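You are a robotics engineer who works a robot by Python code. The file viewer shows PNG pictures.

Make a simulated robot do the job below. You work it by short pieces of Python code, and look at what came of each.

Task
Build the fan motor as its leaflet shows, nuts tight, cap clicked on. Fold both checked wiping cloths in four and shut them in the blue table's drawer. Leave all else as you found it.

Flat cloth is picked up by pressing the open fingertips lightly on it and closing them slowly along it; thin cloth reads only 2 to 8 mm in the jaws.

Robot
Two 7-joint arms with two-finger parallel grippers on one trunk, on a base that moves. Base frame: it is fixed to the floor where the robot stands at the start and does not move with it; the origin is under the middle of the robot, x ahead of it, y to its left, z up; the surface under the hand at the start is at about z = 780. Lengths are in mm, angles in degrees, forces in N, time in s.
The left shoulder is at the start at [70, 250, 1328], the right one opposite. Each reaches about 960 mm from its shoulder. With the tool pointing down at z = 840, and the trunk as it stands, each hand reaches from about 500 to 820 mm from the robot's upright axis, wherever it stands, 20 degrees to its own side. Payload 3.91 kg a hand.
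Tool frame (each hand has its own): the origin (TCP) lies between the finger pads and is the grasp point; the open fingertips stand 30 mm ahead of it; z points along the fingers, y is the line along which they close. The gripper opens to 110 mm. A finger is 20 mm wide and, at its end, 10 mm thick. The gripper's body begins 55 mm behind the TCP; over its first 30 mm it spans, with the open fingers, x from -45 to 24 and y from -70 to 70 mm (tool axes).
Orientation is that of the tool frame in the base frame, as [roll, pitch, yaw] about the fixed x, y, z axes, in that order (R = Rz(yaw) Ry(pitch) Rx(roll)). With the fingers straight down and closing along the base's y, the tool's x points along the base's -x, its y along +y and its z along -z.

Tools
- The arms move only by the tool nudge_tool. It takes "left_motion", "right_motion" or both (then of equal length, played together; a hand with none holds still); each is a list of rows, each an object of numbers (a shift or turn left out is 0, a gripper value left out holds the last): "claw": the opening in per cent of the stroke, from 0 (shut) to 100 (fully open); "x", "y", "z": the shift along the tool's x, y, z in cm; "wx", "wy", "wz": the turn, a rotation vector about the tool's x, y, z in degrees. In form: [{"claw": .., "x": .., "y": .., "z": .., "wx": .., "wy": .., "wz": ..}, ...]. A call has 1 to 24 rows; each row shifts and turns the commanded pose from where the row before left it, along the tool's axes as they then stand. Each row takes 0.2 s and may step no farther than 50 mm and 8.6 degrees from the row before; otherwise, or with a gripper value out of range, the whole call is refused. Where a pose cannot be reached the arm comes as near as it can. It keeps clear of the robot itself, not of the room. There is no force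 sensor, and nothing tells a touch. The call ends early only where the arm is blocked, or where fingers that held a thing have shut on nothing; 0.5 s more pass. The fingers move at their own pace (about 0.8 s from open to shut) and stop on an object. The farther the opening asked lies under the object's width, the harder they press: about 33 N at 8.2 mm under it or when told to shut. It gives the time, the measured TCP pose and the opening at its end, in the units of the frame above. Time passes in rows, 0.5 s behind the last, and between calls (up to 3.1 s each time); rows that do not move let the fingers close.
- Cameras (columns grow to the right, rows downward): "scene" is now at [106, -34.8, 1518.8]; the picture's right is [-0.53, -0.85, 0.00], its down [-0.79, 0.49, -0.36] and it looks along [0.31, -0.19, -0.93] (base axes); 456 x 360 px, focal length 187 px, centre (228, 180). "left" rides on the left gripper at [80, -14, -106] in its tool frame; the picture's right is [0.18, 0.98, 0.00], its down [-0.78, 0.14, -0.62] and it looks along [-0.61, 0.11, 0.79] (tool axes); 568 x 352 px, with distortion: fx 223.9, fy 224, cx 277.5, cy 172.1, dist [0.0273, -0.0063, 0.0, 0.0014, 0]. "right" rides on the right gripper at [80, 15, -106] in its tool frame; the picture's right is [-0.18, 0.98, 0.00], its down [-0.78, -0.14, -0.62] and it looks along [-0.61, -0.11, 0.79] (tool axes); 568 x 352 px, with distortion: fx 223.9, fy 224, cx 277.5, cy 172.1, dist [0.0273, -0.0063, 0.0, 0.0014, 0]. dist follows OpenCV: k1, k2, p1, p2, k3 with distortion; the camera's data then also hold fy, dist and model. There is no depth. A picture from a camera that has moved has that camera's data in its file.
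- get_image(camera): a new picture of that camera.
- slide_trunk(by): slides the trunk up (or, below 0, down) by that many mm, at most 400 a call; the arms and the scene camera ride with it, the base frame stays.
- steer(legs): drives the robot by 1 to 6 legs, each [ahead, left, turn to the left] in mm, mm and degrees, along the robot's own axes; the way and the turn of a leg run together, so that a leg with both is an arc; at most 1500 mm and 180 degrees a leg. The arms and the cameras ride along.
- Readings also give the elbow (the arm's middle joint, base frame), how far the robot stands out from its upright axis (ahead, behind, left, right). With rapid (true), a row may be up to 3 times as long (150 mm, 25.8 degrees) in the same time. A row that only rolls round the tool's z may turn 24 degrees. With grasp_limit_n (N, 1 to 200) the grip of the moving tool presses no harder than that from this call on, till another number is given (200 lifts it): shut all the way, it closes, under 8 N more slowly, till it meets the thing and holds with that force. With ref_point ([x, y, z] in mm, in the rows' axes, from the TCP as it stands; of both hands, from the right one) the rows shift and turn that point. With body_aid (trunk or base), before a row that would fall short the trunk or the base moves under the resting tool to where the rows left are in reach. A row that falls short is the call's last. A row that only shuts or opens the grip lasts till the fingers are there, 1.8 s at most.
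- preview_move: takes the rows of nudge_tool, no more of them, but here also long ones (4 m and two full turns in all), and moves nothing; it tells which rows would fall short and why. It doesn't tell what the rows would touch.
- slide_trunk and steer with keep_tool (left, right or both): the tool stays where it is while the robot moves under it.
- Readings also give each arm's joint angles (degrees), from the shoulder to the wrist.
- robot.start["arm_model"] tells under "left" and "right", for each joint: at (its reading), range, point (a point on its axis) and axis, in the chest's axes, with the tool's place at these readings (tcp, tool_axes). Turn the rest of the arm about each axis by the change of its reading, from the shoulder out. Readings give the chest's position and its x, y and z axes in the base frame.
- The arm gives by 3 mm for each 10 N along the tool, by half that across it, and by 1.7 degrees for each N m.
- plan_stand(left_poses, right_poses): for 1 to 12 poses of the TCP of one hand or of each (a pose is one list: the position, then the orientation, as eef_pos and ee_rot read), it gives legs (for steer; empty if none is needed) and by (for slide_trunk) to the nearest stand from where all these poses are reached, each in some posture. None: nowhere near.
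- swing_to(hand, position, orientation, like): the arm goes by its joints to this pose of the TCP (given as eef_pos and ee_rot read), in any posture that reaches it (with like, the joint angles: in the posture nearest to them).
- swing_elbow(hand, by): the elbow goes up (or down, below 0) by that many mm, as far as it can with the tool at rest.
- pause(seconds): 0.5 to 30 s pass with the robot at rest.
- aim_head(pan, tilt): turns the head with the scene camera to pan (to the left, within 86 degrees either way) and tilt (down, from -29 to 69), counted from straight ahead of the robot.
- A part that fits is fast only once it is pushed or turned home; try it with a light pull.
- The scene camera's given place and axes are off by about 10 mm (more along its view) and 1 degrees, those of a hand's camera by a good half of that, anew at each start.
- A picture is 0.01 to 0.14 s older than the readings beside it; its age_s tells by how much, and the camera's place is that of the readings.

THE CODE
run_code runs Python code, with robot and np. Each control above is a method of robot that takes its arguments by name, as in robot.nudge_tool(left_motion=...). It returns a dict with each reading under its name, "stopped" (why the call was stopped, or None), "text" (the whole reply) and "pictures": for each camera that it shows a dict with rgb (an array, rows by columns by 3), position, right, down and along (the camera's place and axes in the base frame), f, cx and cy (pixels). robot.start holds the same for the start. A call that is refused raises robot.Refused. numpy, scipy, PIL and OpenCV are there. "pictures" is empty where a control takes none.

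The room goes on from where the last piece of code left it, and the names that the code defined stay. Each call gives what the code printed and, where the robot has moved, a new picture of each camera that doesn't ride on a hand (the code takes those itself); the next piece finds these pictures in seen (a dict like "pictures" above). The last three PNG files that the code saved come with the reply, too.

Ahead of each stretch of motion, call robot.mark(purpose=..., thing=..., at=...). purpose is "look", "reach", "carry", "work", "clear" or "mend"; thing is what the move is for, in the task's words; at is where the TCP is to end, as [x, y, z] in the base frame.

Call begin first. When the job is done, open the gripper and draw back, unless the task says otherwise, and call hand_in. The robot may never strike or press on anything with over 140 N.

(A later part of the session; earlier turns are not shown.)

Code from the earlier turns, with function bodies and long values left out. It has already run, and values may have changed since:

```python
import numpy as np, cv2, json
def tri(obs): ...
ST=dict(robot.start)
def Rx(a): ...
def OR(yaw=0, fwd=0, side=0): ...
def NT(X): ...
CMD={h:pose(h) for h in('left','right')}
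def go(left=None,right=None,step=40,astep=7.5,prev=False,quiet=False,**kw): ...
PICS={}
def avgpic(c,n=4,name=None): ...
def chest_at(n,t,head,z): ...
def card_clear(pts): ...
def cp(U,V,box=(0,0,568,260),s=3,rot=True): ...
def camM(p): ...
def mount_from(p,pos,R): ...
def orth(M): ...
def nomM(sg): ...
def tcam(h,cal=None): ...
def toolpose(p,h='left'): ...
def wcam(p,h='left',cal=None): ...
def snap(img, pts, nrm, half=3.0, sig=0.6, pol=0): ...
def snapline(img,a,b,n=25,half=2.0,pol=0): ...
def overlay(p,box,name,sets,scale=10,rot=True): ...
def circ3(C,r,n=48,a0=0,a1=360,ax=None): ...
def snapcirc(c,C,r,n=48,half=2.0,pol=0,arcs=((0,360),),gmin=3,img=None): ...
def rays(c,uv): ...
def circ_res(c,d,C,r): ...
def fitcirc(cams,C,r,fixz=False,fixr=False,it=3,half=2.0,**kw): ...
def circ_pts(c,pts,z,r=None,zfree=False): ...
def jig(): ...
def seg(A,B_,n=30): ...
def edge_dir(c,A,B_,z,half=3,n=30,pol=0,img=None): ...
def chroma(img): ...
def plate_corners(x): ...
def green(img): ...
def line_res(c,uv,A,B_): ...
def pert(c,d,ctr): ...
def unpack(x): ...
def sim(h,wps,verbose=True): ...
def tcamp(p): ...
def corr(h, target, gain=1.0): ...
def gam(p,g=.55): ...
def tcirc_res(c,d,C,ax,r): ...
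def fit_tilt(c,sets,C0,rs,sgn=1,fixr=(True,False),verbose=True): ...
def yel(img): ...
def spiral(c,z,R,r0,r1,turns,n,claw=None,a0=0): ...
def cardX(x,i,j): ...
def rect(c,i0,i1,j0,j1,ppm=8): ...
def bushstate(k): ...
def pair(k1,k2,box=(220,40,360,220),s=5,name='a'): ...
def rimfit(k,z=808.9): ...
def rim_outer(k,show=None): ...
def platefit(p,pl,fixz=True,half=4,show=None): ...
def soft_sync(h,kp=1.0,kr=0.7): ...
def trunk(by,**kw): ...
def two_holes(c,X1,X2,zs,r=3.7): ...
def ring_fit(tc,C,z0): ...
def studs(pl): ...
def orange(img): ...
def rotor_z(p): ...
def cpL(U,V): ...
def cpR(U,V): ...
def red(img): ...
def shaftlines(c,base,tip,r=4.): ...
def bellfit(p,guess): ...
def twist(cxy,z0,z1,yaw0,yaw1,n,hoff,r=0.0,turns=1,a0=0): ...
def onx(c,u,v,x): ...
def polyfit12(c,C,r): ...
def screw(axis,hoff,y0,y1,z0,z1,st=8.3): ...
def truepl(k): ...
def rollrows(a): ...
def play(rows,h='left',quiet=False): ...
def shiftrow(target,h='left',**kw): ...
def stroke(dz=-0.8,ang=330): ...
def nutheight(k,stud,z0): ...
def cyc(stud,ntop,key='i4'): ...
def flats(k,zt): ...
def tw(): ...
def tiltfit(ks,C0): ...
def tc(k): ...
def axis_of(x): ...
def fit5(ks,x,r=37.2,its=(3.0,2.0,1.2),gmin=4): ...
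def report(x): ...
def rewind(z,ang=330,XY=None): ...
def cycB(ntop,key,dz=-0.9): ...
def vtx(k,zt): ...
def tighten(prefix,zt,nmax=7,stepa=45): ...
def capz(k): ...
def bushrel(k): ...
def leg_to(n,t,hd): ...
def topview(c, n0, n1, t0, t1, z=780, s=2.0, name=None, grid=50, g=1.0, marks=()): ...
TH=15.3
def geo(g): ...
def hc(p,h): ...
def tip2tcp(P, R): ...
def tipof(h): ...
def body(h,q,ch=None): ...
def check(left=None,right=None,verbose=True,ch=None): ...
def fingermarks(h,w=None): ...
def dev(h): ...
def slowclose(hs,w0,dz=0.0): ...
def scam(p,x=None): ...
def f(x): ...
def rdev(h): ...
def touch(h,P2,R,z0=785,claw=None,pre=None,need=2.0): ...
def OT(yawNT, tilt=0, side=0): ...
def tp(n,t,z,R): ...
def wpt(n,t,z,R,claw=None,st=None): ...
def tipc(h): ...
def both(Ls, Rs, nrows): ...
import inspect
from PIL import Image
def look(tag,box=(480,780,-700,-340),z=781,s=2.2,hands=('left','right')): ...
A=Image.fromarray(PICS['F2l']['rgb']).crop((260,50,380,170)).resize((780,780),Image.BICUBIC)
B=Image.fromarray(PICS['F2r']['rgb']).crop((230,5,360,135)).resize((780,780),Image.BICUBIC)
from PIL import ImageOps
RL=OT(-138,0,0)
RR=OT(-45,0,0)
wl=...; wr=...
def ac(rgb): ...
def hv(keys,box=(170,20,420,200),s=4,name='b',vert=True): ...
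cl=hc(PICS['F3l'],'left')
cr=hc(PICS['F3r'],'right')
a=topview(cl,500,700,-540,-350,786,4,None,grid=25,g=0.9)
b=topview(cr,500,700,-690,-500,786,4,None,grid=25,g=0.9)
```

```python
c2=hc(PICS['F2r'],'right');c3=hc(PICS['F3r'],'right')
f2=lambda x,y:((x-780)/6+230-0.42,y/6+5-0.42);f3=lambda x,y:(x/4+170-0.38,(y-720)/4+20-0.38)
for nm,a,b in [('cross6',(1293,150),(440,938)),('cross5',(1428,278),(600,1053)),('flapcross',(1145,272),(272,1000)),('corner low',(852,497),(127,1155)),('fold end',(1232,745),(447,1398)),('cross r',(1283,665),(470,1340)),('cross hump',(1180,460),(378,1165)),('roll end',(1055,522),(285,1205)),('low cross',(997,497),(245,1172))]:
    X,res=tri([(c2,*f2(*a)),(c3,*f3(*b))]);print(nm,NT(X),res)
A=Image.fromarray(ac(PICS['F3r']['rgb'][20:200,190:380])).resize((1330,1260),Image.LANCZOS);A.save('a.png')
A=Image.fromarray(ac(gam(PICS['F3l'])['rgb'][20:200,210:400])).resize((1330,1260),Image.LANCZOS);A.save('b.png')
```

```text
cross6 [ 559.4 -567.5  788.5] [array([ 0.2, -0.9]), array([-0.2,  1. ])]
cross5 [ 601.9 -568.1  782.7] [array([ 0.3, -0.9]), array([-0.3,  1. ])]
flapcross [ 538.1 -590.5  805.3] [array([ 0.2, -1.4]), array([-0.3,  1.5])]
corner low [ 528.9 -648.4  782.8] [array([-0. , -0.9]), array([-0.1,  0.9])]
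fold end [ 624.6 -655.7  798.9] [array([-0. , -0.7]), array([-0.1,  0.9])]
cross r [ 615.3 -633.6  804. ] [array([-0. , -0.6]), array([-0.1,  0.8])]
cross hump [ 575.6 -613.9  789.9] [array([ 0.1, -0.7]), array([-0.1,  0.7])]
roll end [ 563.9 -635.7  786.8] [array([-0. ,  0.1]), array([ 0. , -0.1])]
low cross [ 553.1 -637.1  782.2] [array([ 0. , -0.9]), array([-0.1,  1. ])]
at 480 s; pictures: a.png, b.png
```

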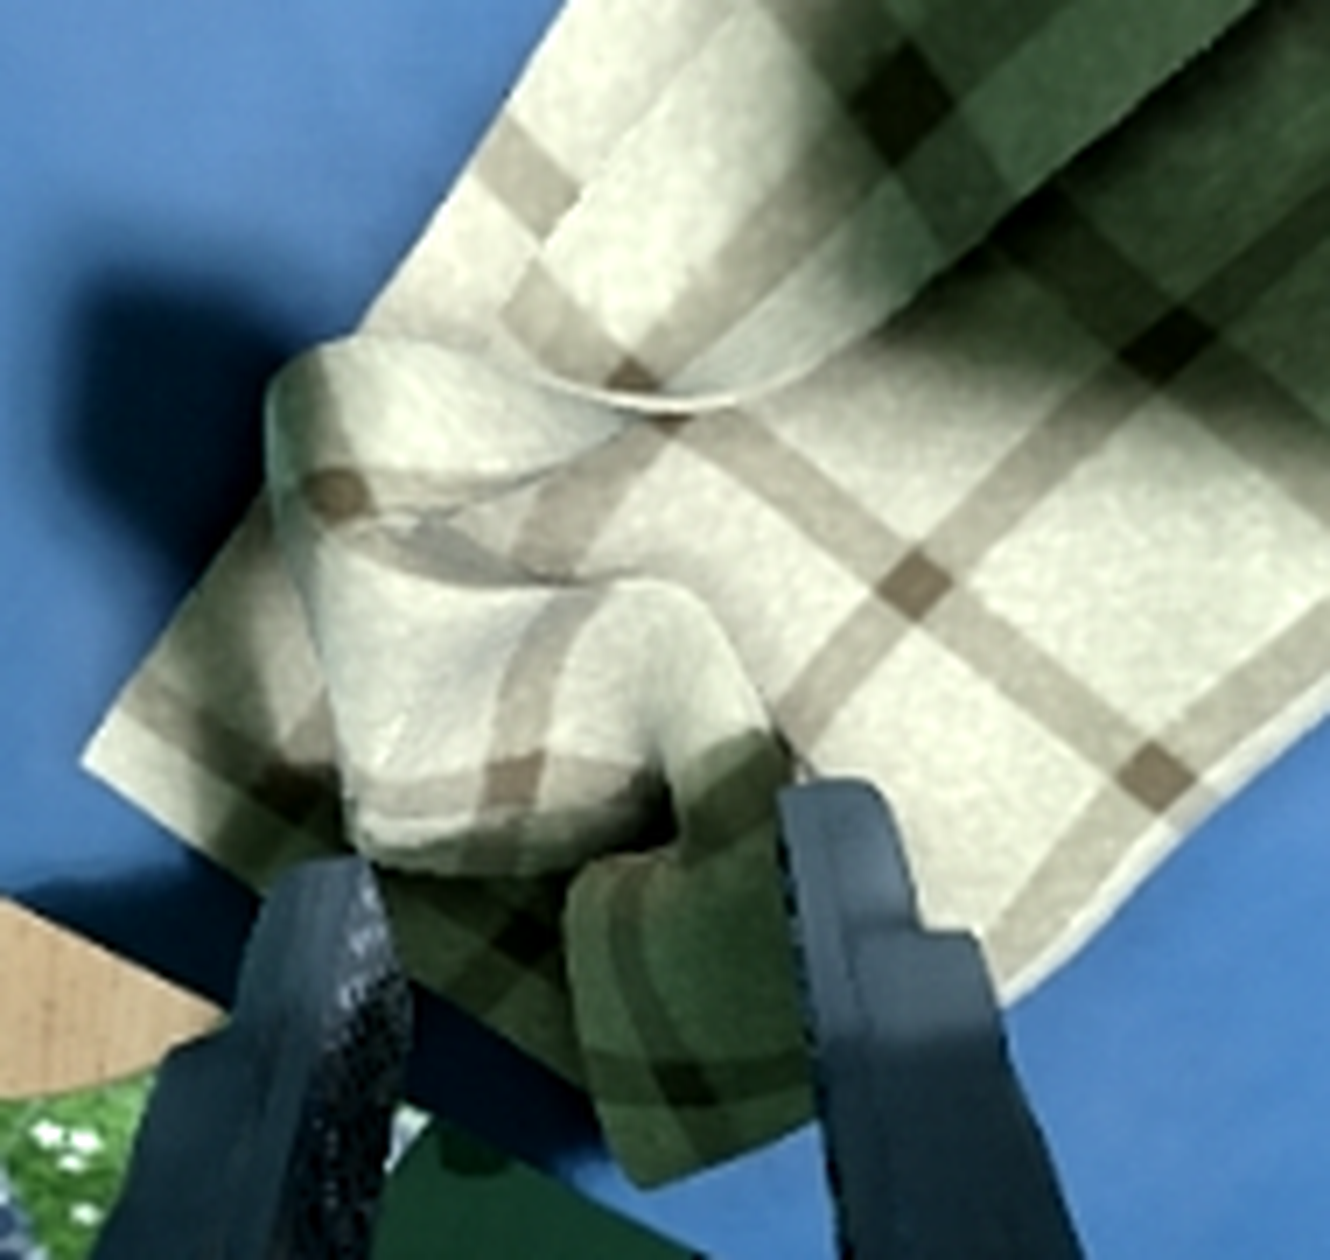

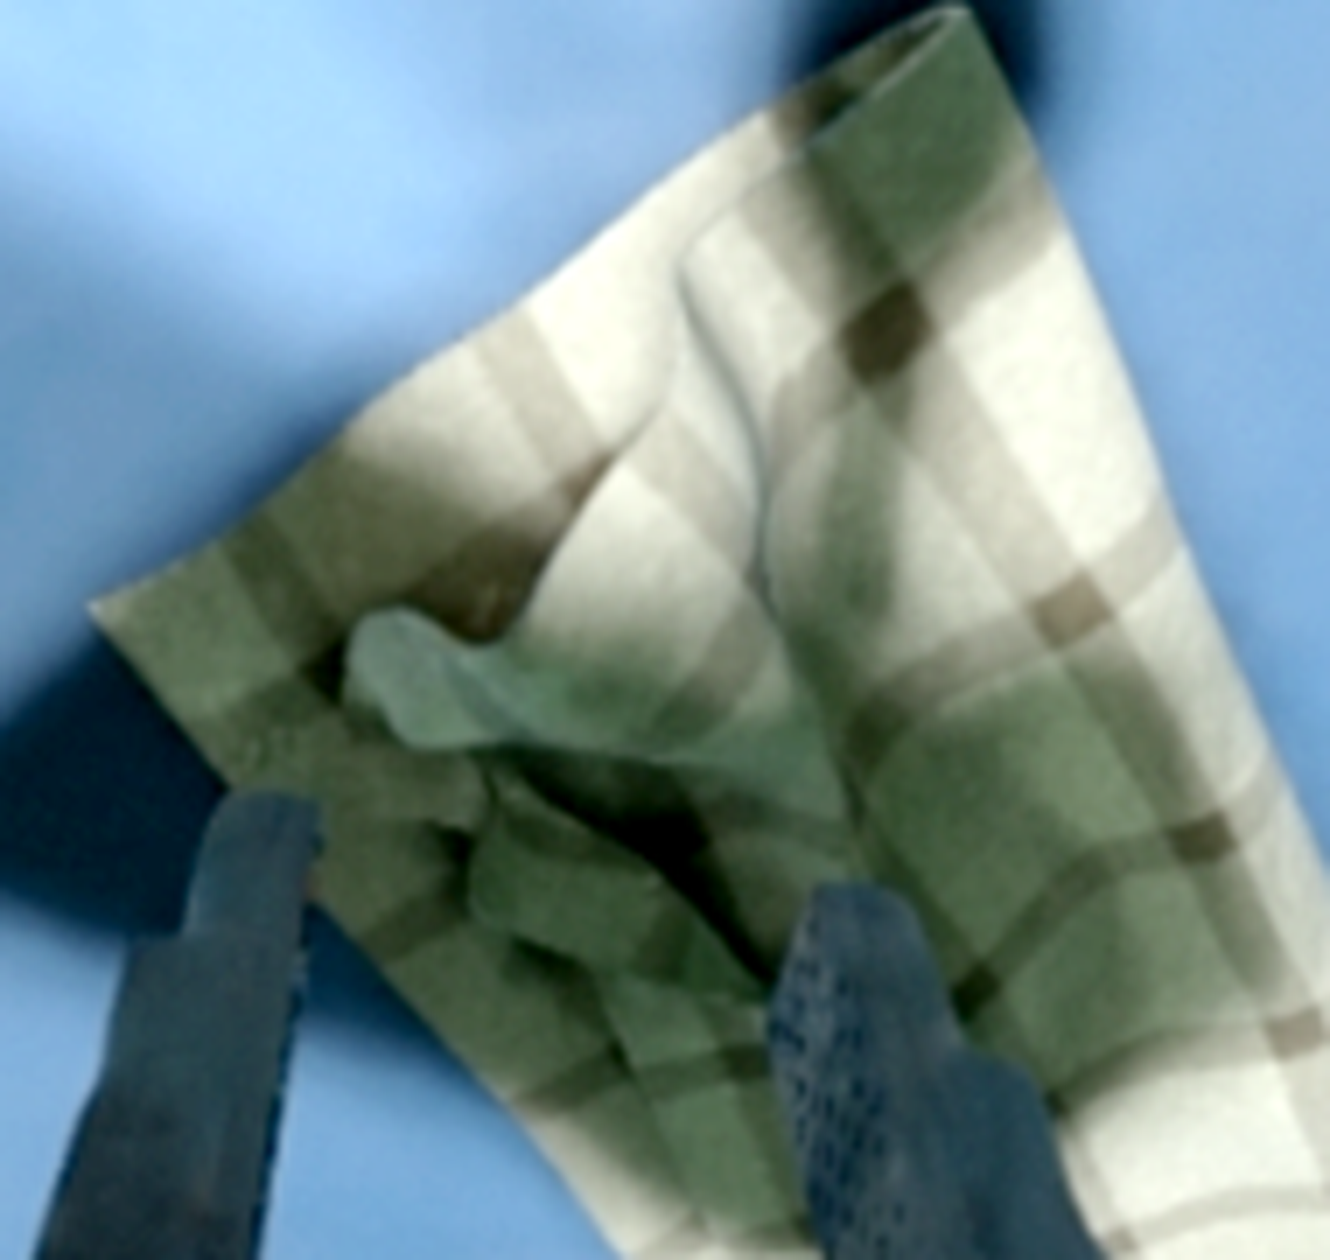

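```python
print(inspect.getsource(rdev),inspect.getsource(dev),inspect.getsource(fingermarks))
cL=np.array([549,-373.]);cR=np.array([529,-648.4]);eu=(cR-cL)/np.linalg.norm(cR-cL);ev=np.array([-eu[1],eu[0]]);print(eu,ev)
yw=np.degrees(np.arctan2(ev[1],ev[0]));print(yw)
PL=cL+26*eu+0*ev;PR=cR-26*eu+0*ev
RL=OR(TH+yw,0,0);RR=OR(TH+yw,0,-0.6)
wl,wr=both([(570,-432,838,OT(-70,3,0),44),(PL[0]-3,PL[1],812,RL,36)],[(545,-625,838,OT(-24,0,0),38),(PR[0]-5,PR[1]-3,815,RR,36)],[8,8]);check(wl,wr)
```

```text
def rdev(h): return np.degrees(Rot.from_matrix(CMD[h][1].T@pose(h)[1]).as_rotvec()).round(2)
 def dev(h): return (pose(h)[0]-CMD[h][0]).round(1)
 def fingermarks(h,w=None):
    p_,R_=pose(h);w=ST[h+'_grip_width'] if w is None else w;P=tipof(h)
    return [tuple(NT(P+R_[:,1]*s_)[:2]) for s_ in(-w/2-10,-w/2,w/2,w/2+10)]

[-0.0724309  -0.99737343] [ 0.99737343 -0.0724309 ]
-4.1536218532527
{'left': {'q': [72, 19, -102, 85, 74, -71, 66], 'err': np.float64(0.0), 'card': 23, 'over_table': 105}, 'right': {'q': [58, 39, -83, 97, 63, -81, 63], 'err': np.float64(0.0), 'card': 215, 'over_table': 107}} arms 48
at 480 s; pictures: none, as the robot has not moved
```

```python
robot.mark(purpose='mend',thing='beige checked cloth: take the two clean corners to fold it anew',at=list(map(float,wr[-1][0])))
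go(left=wl,right=wr,astep=8.5)
def tv2(tag,boxL,boxR,z=781,s=6,g=0.8,grid=10):
    ims=[]
    for h,b in(('left',boxL),('right',boxR)):
        if b is None: continue
        c=hc(avgpic(h,3,tag+h[0]),h);ims.append(np.array(topview(c,*b,z,s,None,grid=grid,g=g,marks=fingermarks(h))))
    Image.fromarray(np.hstack(ims)).save('a.png')
tv2('F4',(500,610,-460,-340),(480,590,-680,-560))
hv(['F4l','F4r'])
```

```text
left pos [ 629.8 -239.3  843.2] NT [ 544.3 -397.   843.2] rpy [179.9, 0.0, -168.7] w 36.2 | meas-cmd [-0.3  1.9  0.6] [0.1 0.  0.2] q [72.5, 19.9, -102.2, 86.2, 73.6, -71.3, 66.6] elb [410.9, 36.0, 1159.0]
right pos [ 671.3 -463.3  846.9] NT [ 525.3 -624.   846.9] rpy [-179.6, -0.2, -169.2] w 37.0 | meas-cmd [-0.9  0.9  1.3] [ 0.2  0.2 -0.3] q [58.0, 38.7, -82.5, 97.4, 63.4, -81.1, 64.0] elb [555.1, -809.0, 1109.1]
at 485 s; pictures: scene, a.png, b.png
```

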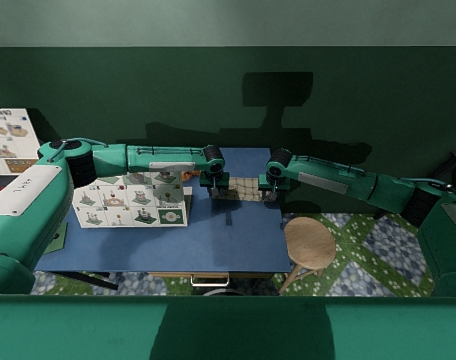

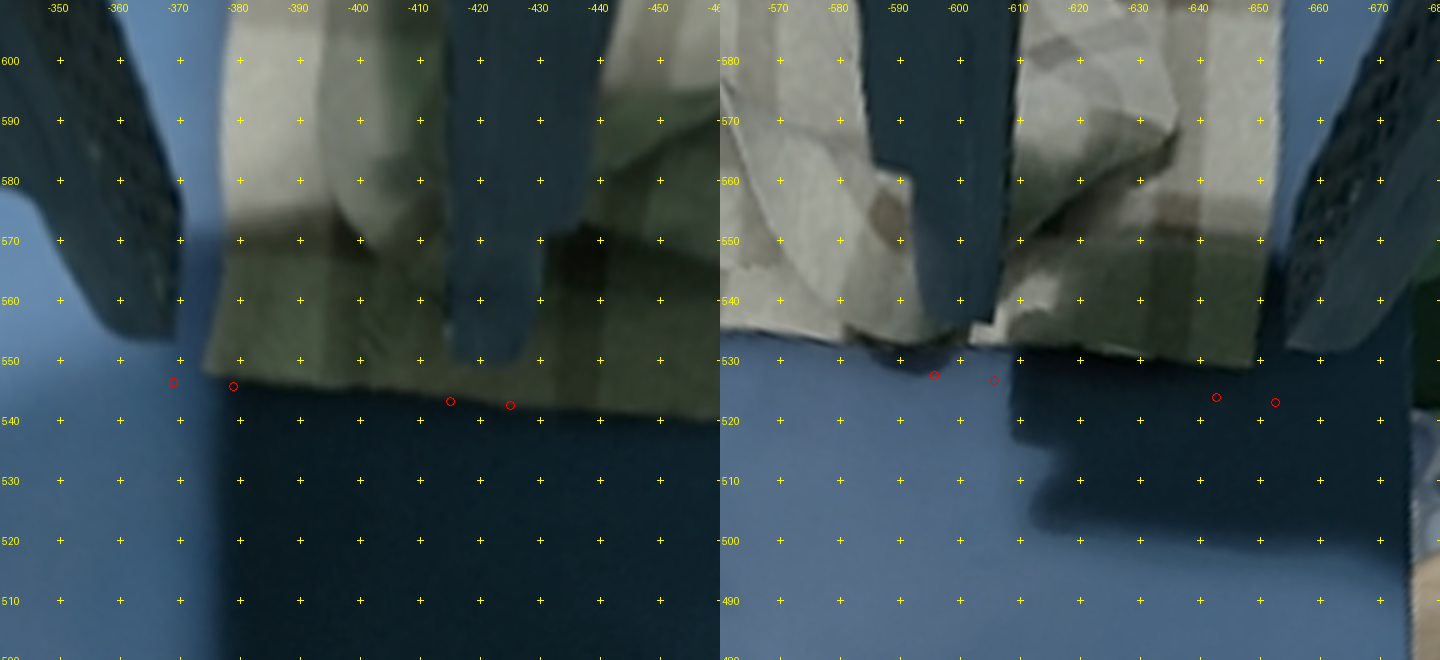

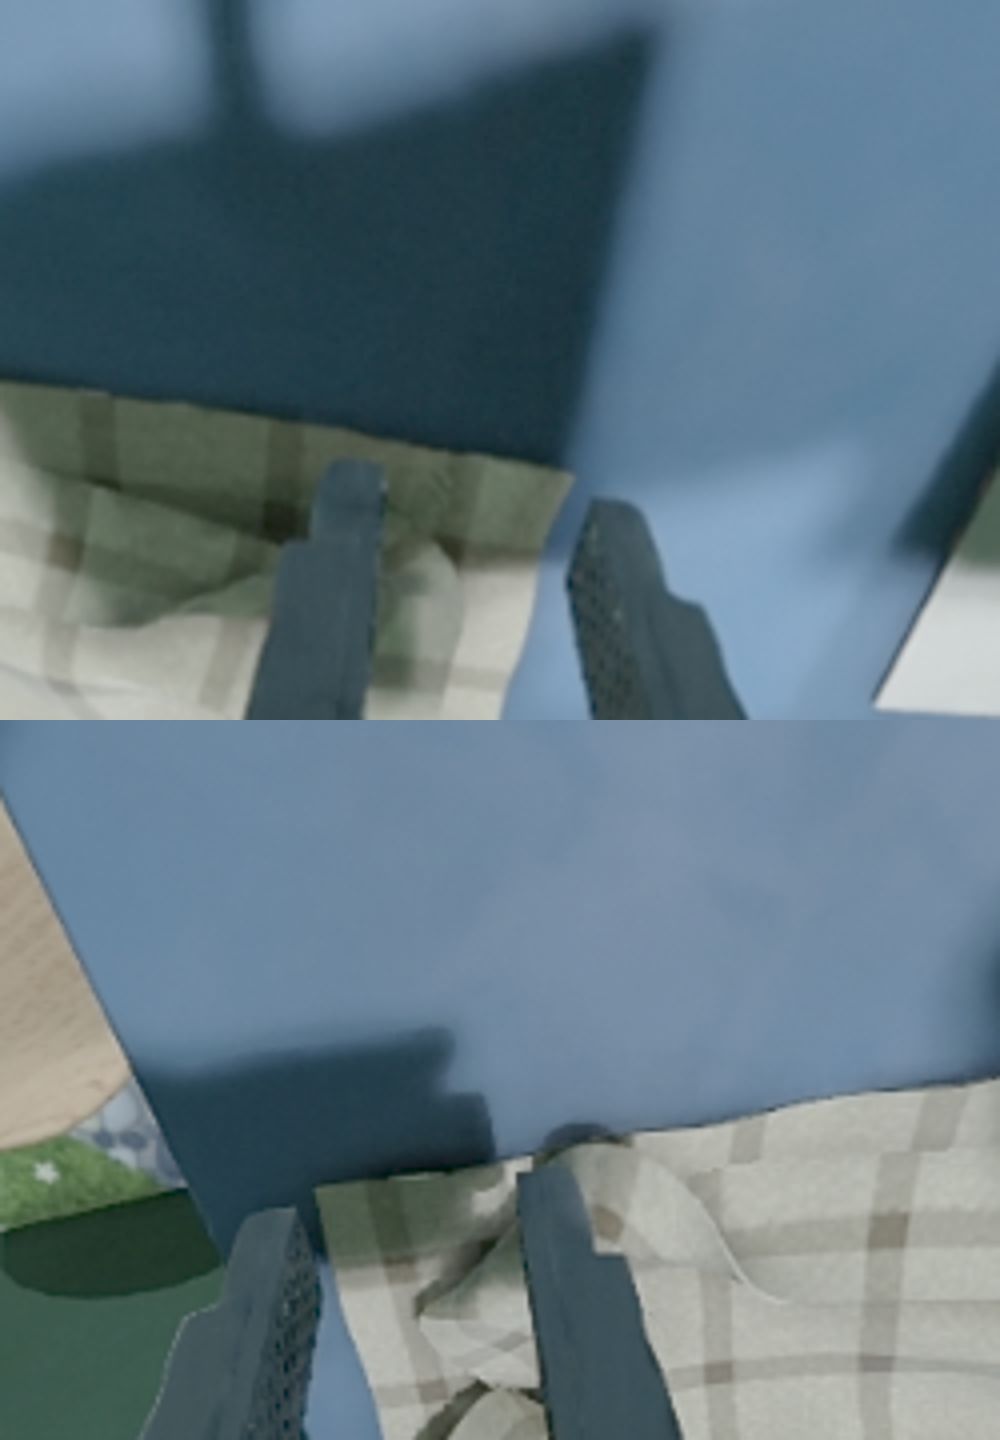

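```python
PL=np.array([547.5,-401.5]);PR=np.array([533,-624.5])
wl,wr=both([(PL[0]-6,PL[1],795,RL),(PL[0]-2,PL[1],788,RL),(*PL,786,RL)],[(PR[0]-20,PR[1]-2,798,RR),(PR[0]-12,PR[1]-1,786,RR),(*PR,785,RR)],[2,1,2])
go(left=wl,right=wr,quiet=True)
def st(hs=('left','right')):
    print(' | '.join(f"{h[0]} tip {NT(tipof(h))} dev {dev(h)} rdev {rdev(h)} w {ST[h+'_grip_width']}" for h in hs))
st()
for zl,zr in((780,779),(777.5,776.5)):
    wl,wr=both([(*PL,zl,RL)],[(*PR,zr,RR)],[1]);go(left=wl,right=wr,quiet=True);st()
tv2('F5',(500,610,-460,-340),(480,590,-680,-560))
hv(['F5l','F5r'],box=(220,90,370,190),s=7)
```

```text
l tip [ 547.1 -400.2  786.2] dev [-0.7  1.1  0.2] rdev [-0.1  -0.    0.15] w 36.2 | r tip [ 531.9 -623.1  786.2] dev [-1.4  0.9  1.2] rdev [-0.2  -0.1  -0.25] w 37.0
l tip [ 547.  -400.4  781.4] dev [-0.8  0.9  1.4] rdev [-0.1  -0.1   0.15] w 36.2 | r tip [ 531.9 -623.3  781.8] dev [-1.4  0.7  2.8] rdev [-0.3  -0.1  -0.25] w 34.0
l tip [ 547.3 -400.2  781.3] dev [-0.6  1.2  3.8] rdev [ 0.   -0.1   0.15] w 36.2 | r tip [ 531.9 -623.2  781.6] dev [-1.5  0.7  5.1] rdev [-0.4  -0.3  -0.25] w 34.2
at 488 s; pictures: scene, a.png, b.png
```

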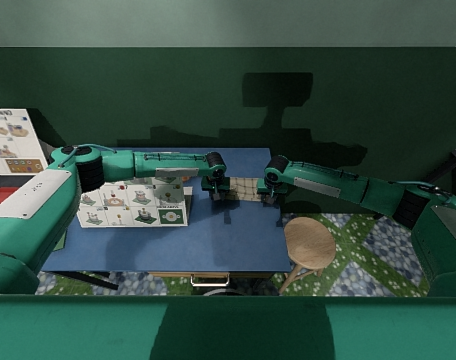

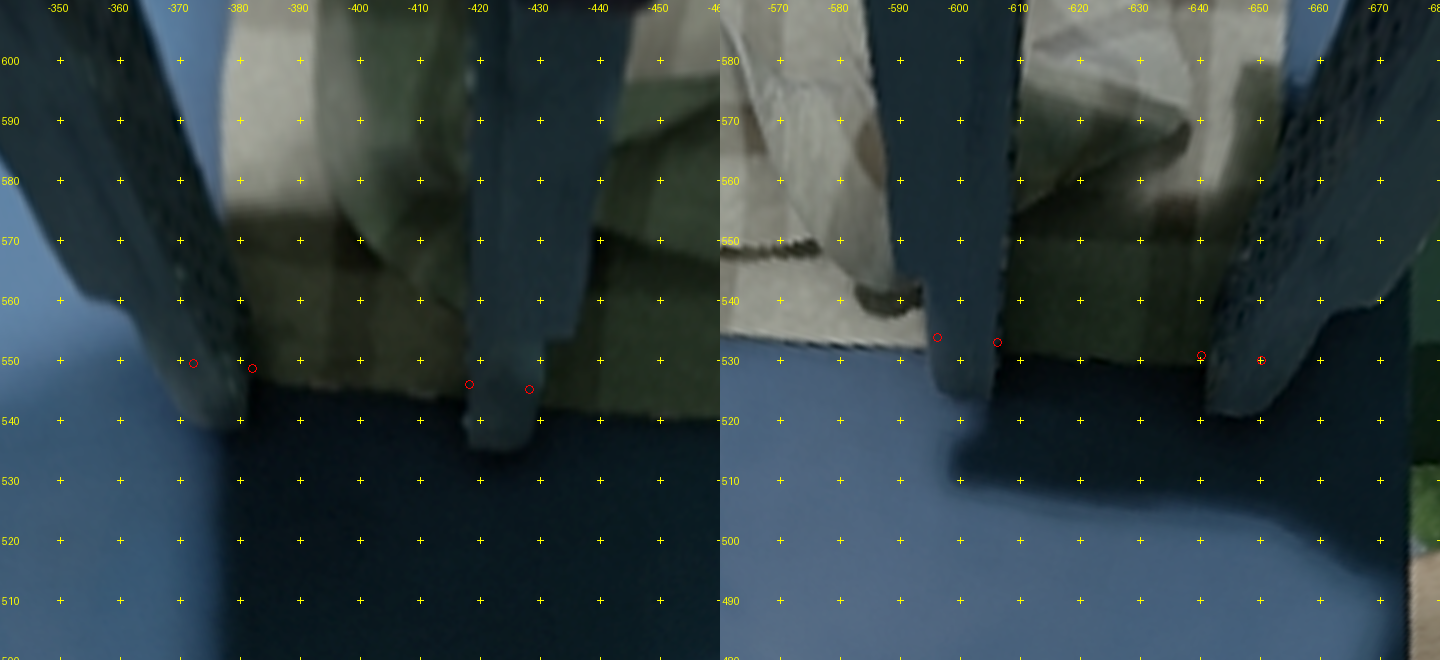

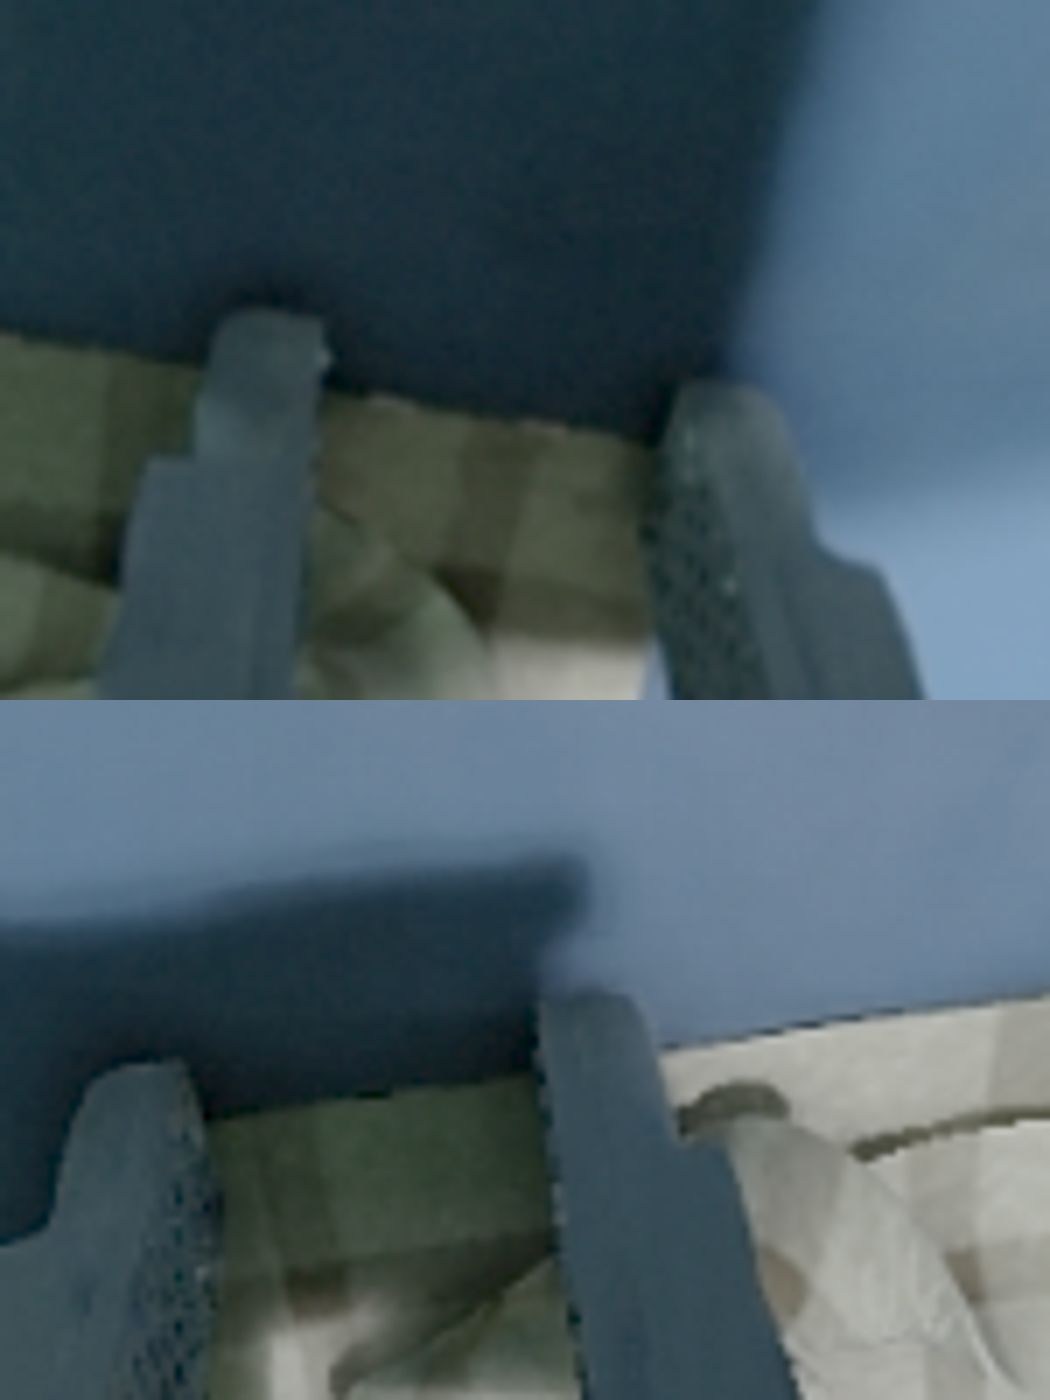

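```python
def pstep(spec,n=2):
    # spec: hand -> (opening, shift along tool y in mm, extra roll about x in deg)
    W_={}
    for h,(w,dy,*rx) in spec.items():
        p_,R_=CMD[h];w0=ST[h+'_grip_width'];L=[]
        for i in range(1,n+1):
            Ri=R_@Rx((rx[0] if rx else 0)*i/n);P=p_+R_@[0,dy*i/n,30.6]
            L.append((P-Ri@[0,0,30.6],Ri,w0+(w-w0)*i/n,50.))
        W_[h]=L
    go(**W_,quiet=True);st(tuple(spec))
pstep({'left':(26,-5),'right':(25,4.5)})
avgpic('left',3,'F6l');avgpic('right',3,'F6r');hv(['F6l','F6r'],box=(220,90,370,190),s=7)
```

```text
l tip [ 547.6 -404.5  781. ] dev [-0.2  2.   3.5] rdev [-0.1  -0.3   0.15] w 24.0 | r tip [ 532.4 -620.   781.8] dev [-0.9 -0.3  5.3] rdev [-0.1  -0.   -0.05] w 24.0
at 489 s; pictures: scene, b.png
```

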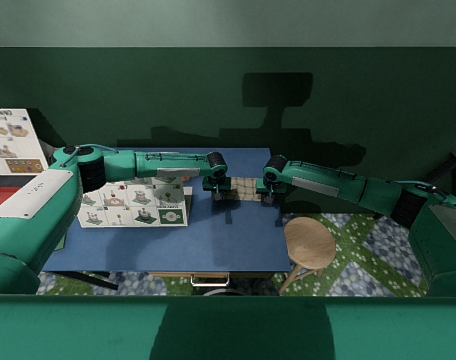

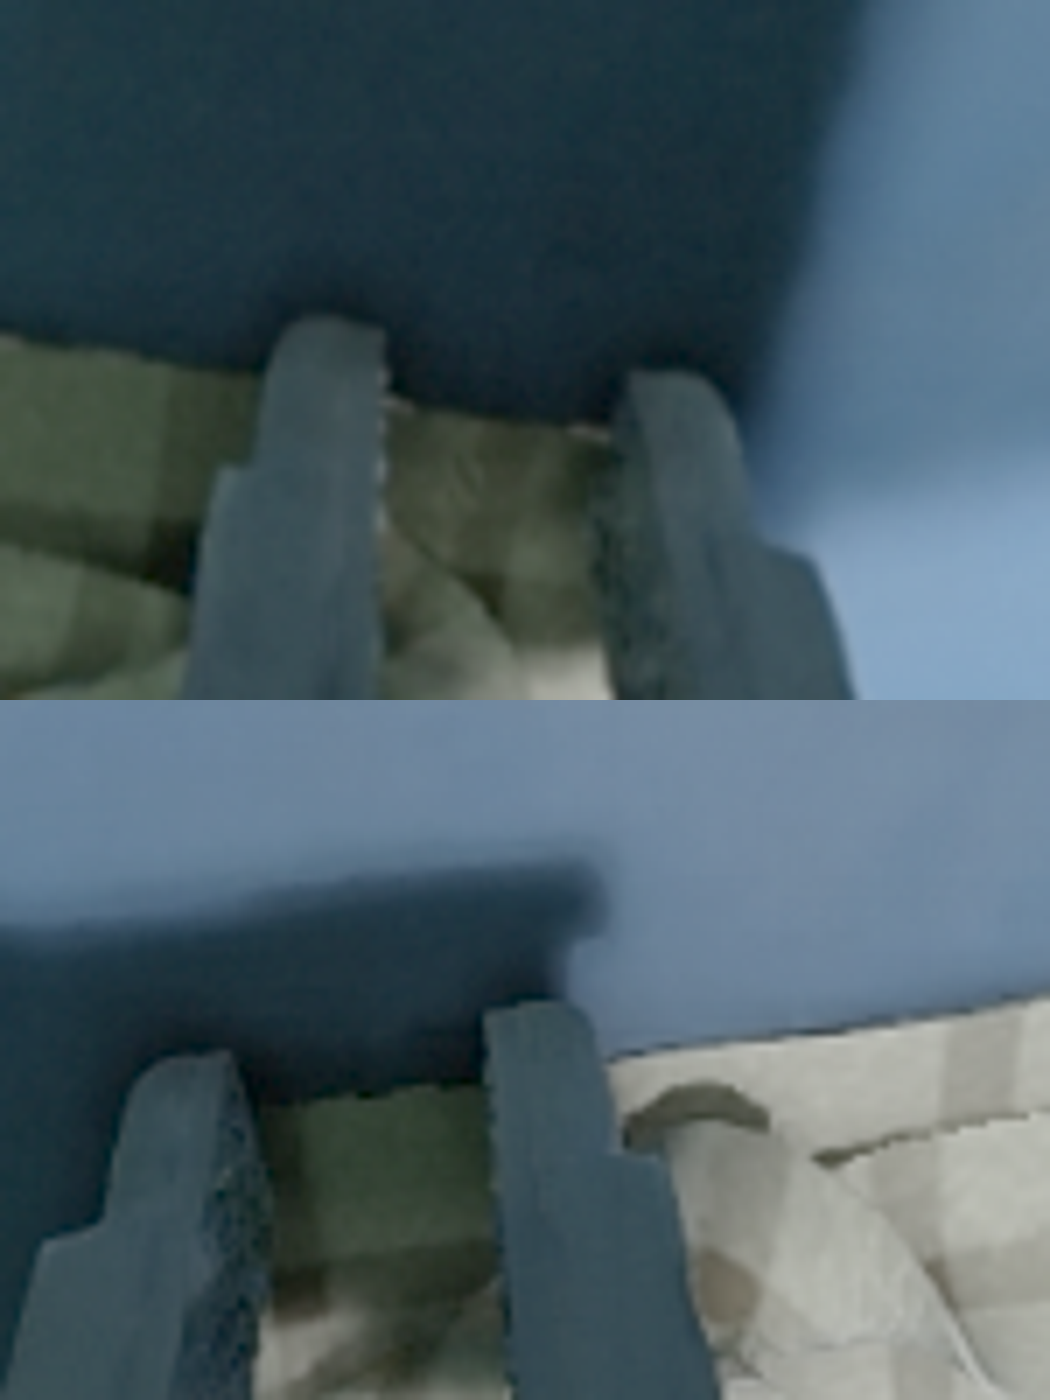

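```python
def cmp(keys,h,box,z=781,s=6,g=0.7):
    return np.hstack([np.array(topview(hc(PICS[k],h),*box,z,s,None,grid=10,g=g)) for k in keys])
A=cmp(['F5l','F6l'],'left',(520,610,-470,-350));B=cmp(['F5r','F6r'],'right',(505,595,-675,-555))
Image.fromarray(np.vstack([A,B])).save('a.png')
```

```text
at 489 s; pictures: a.png
```

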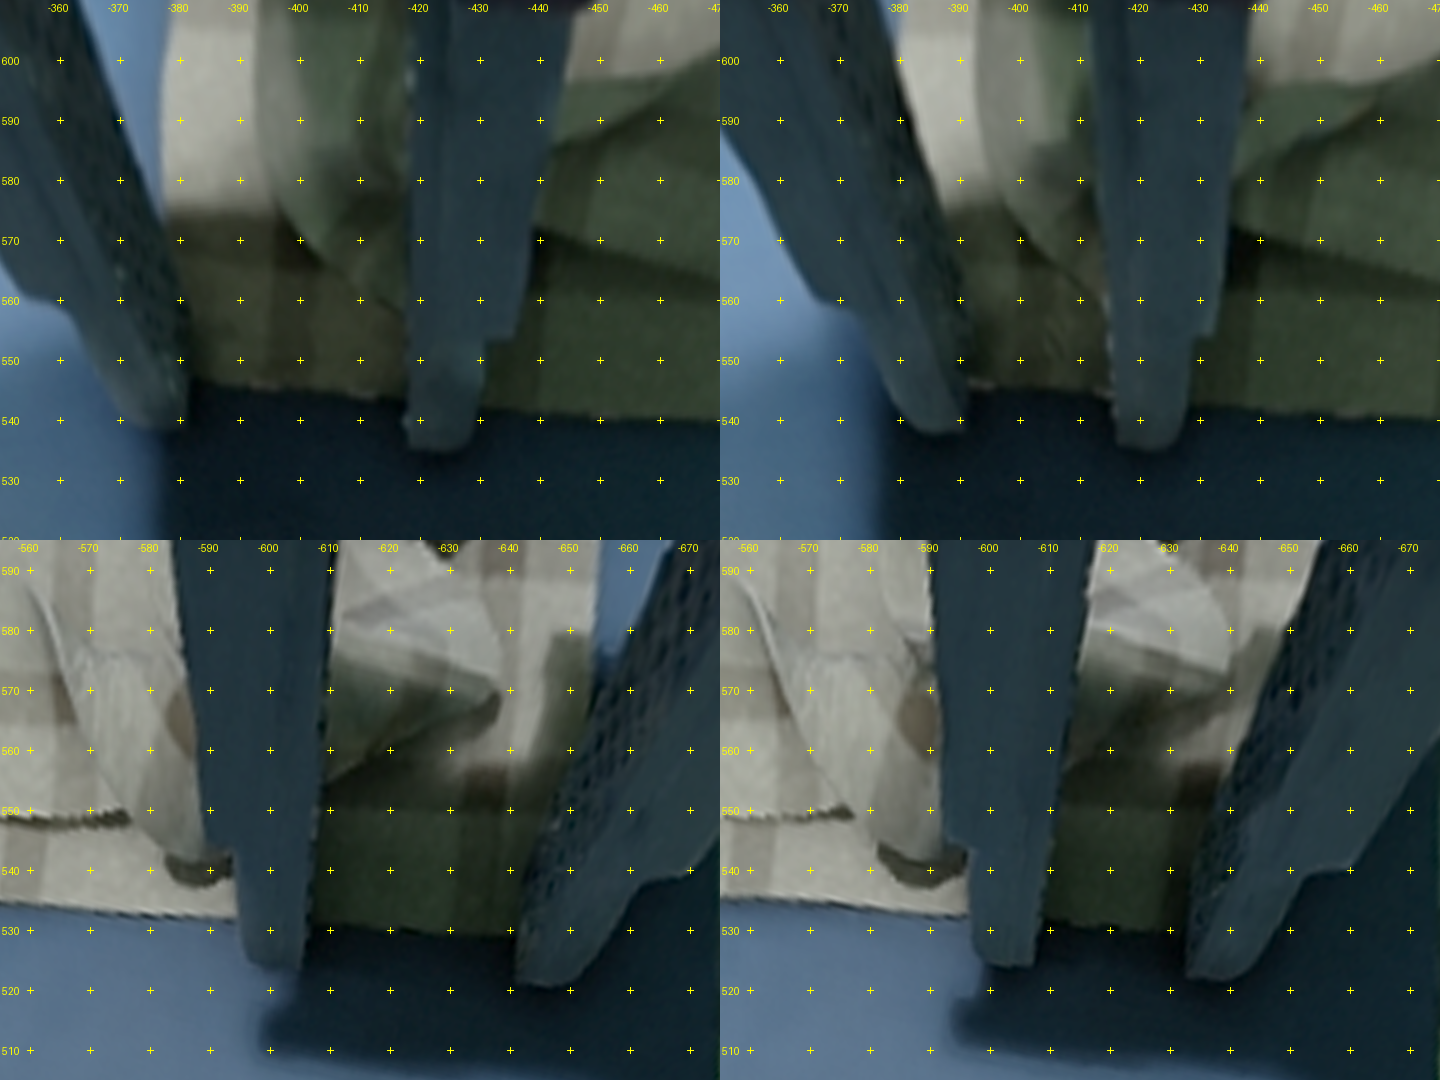

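```python
pstep({'left':(39,6.5),'right':(39,-5.5)})
for i in range(3):
    p_={}
    for h,sg in(('left',1),('right',-1)):
        p0,R0_=CMD[h];Ri=R0_@Rx(0.7*sg);P=p0+R0_@[0,0,30.6];p_[h]=[(P-Ri@[0,0,30.6],Ri,None,50.)]
    go(**p_,quiet=True);st()
    if rdev('left')[0]<-0.25 and rdev('right')[0]>0.05: break
```

```text
l tip [ 547.7 -399.4  781.1] dev [-0.1  0.6  3.6] rdev [0.1  0.1  0.25] w 38.5 | r tip [ 532.9 -622.9  781.7] dev [-0.8  2.3  5.2] rdev [-0.4  -0.2  -0.15] w 39.0
l tip [ 547.7 -398.7  781.3] dev [-0.3  1.2  3.8] rdev [-0.2  -0.1   0.25] w 38.8 | r tip [ 532.7 -623.5  781.9] dev [-0.8  1.8  5.4] rdev [-0.1  -0.1  -0.15] w 38.8
l tip [ 547.9 -398.9  781.5] dev [-0.1  0.9  4. ] rdev [-0.4  -0.3   0.05] w 39.0 | r tip [ 532.5 -623.7  781.8] dev [-1.   1.7  5.3] rdev [ 0.2  -0.2  -0.16] w 38.8
at 491 s; pictures: scene
```

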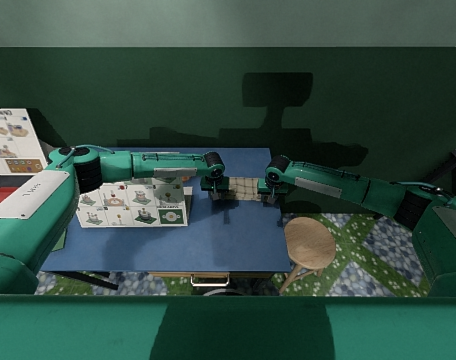

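```python
avgpic('left',3,'F7l');avgpic('right',3,'F7r')
pstep({'left':(31,-4,-0.45),'right':(31,4,0.45)})
avgpic('left',3,'F8l');avgpic('right',3,'F8r')
A=cmp(['F7l','F8l'],'left',(520,610,-470,-350));B=cmp(['F7r','F8r'],'right',(505,595,-675,-555))
Image.fromarray(np.vstack([A,B])).save('a.png')
```

```text
l tip [ 547.8 -402.   781.2] dev [-0.   2.   3.6] rdev [-0.15  0.1   0.04] w 29.2 | r tip [ 532.9 -621.8  781.5] dev [-0.3 -0.2  4.9] rdev [ 0.25  0.   -0.05] w 29.0
at 492 s; pictures: scene, a.png
```

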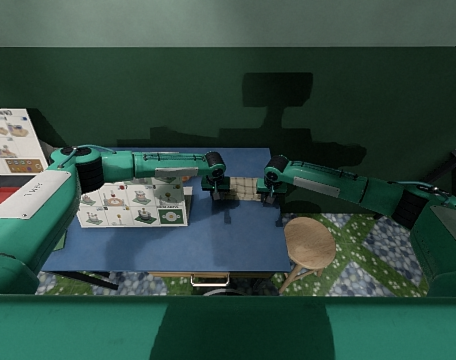

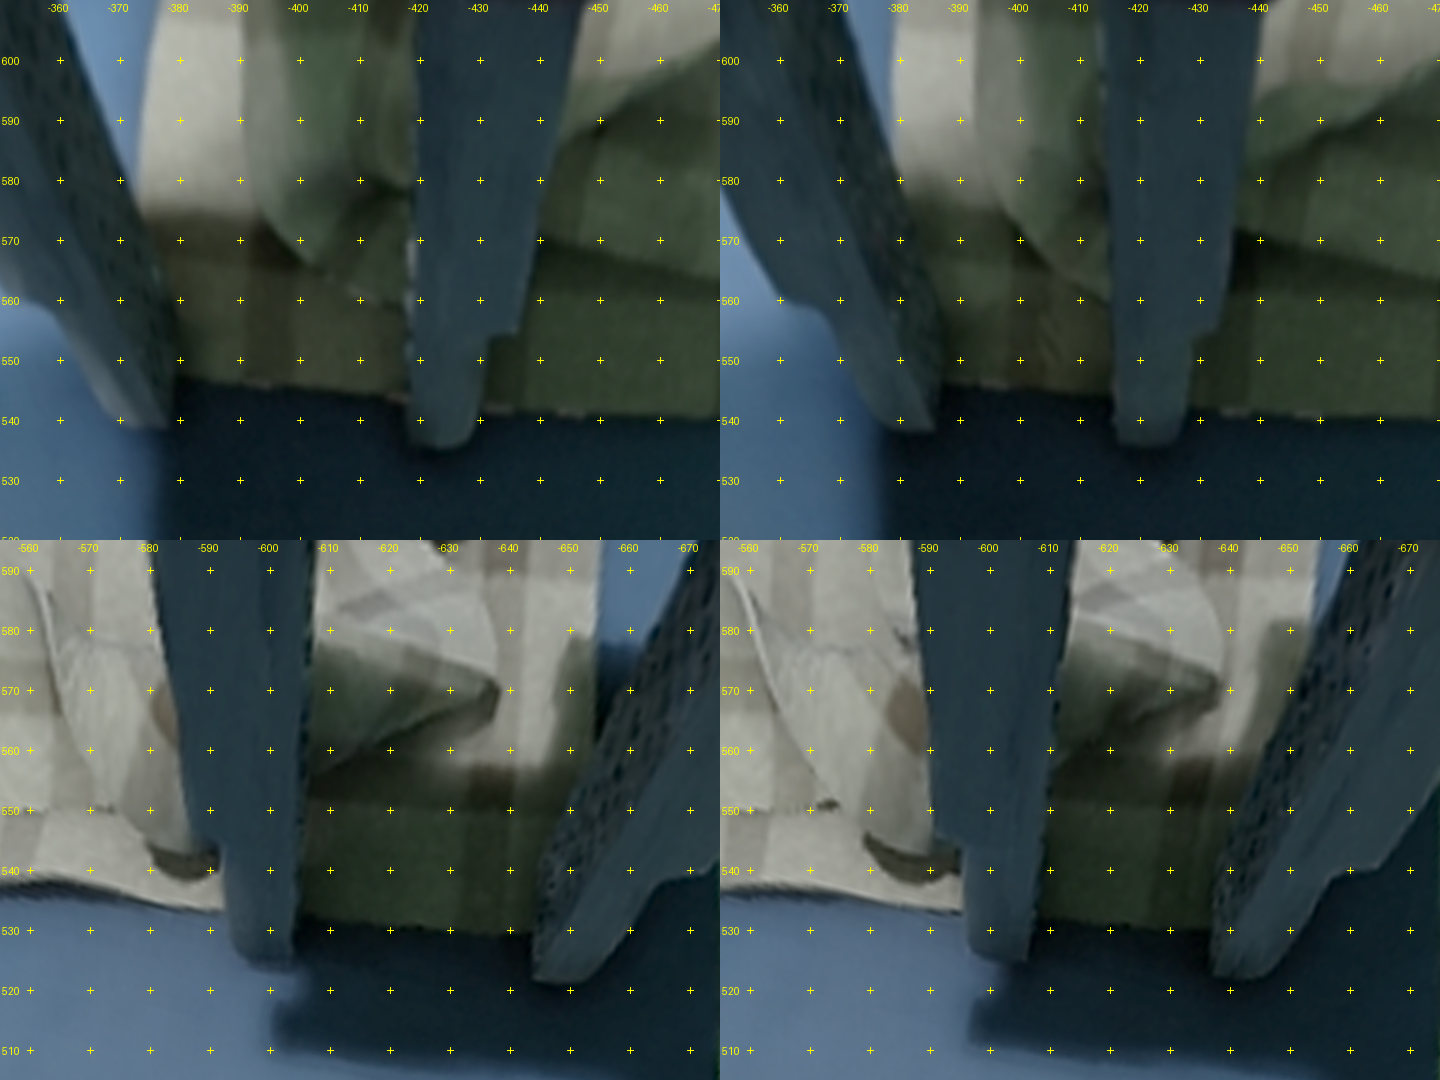

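```python
ims=[ac(np.array(Image.fromarray(PICS[k]['rgb']).crop((240,125,350,195)))) for k in('F5l','F7l','F8l')]
Image.fromarray(np.vstack([np.array(Image.fromarray((255*(i/255.)**0.6).astype(np.uint8)).resize((770,490),Image.BICUBIC)) for i in ims])).save('a.png')
```

```text
at 492 s; pictures: a.png
```

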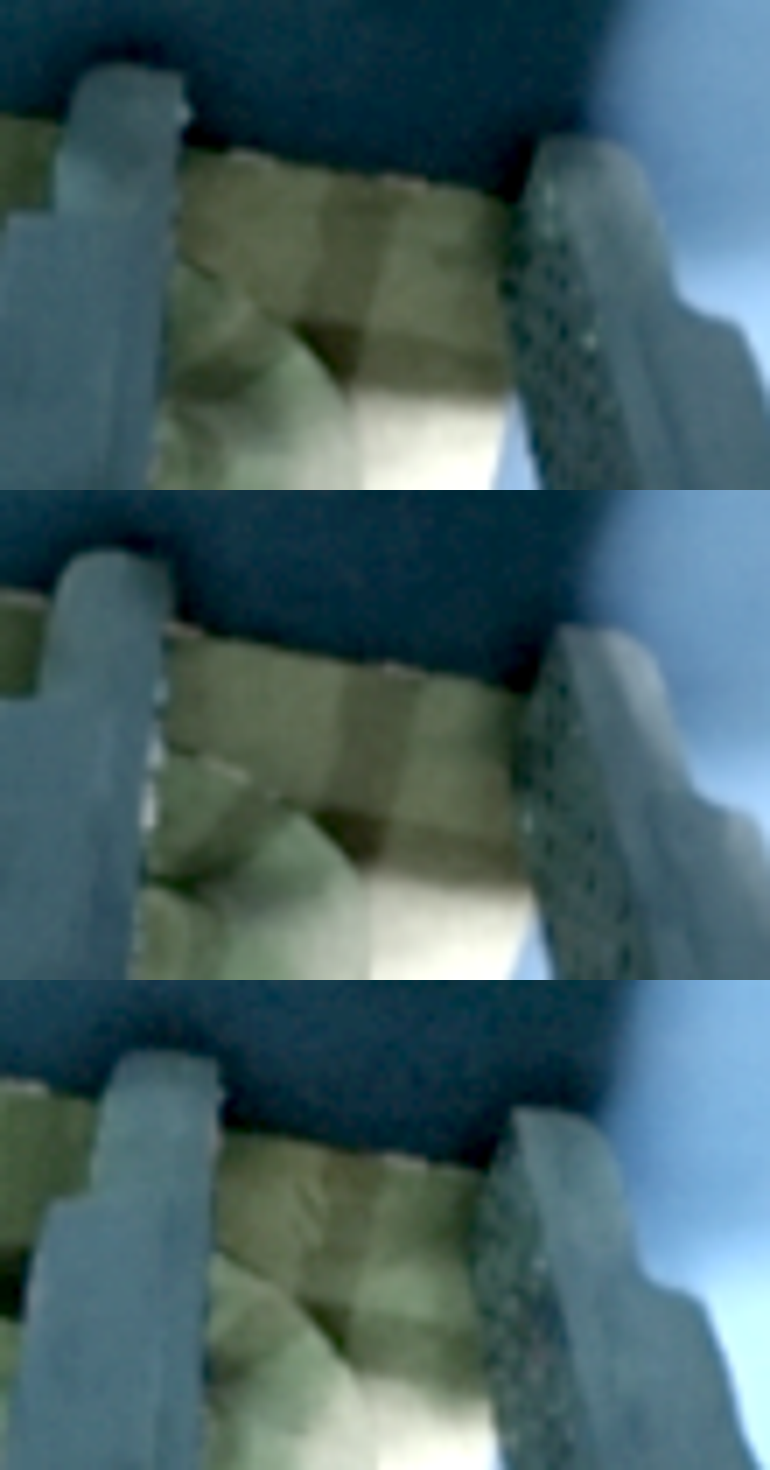

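```python
RL=OR(TH-4,0,0.4);RR=OR(TH-4,0,-1.0)
RL2=OR(TH,0,0.4);RR2=OR(TH,0,-1.0)
Ls=[(548,-401,792,RL),(578,-385,792,RL,0),(578,-385,778,RL),(400,-398,778,RL2),(252,-398,778,RL2)]
Rs=[(533,-622,792,RR),(559,-646,792,RR,0),(559,-646,777,RR),(400,-660,777,RR2),(252,-660,777,RR2)]
wl,wr=both(Ls,Rs,[1,2,1,5,5]);check(wl,wr);go(left=wl,right=wr,prev=True)
cs=scam(PICS['sc13']);topview(cs,180,480,-720,-80,780,2.2,'a',g=0.7)
```

```text
{'left': {'q': [59, 23, -113, 122, 47, -80, 110], 'err': np.float64(0.0), 'card': -7, 'over_table': 70}, 'right': {'q': [40, 56, -94, 132, 38, -79, 84], 'err': np.float64(0.0), 'card': 256, 'over_table': 69}} arms 57
14 rows: every row is in reach
at 492 s; pictures: scene, a.png
```

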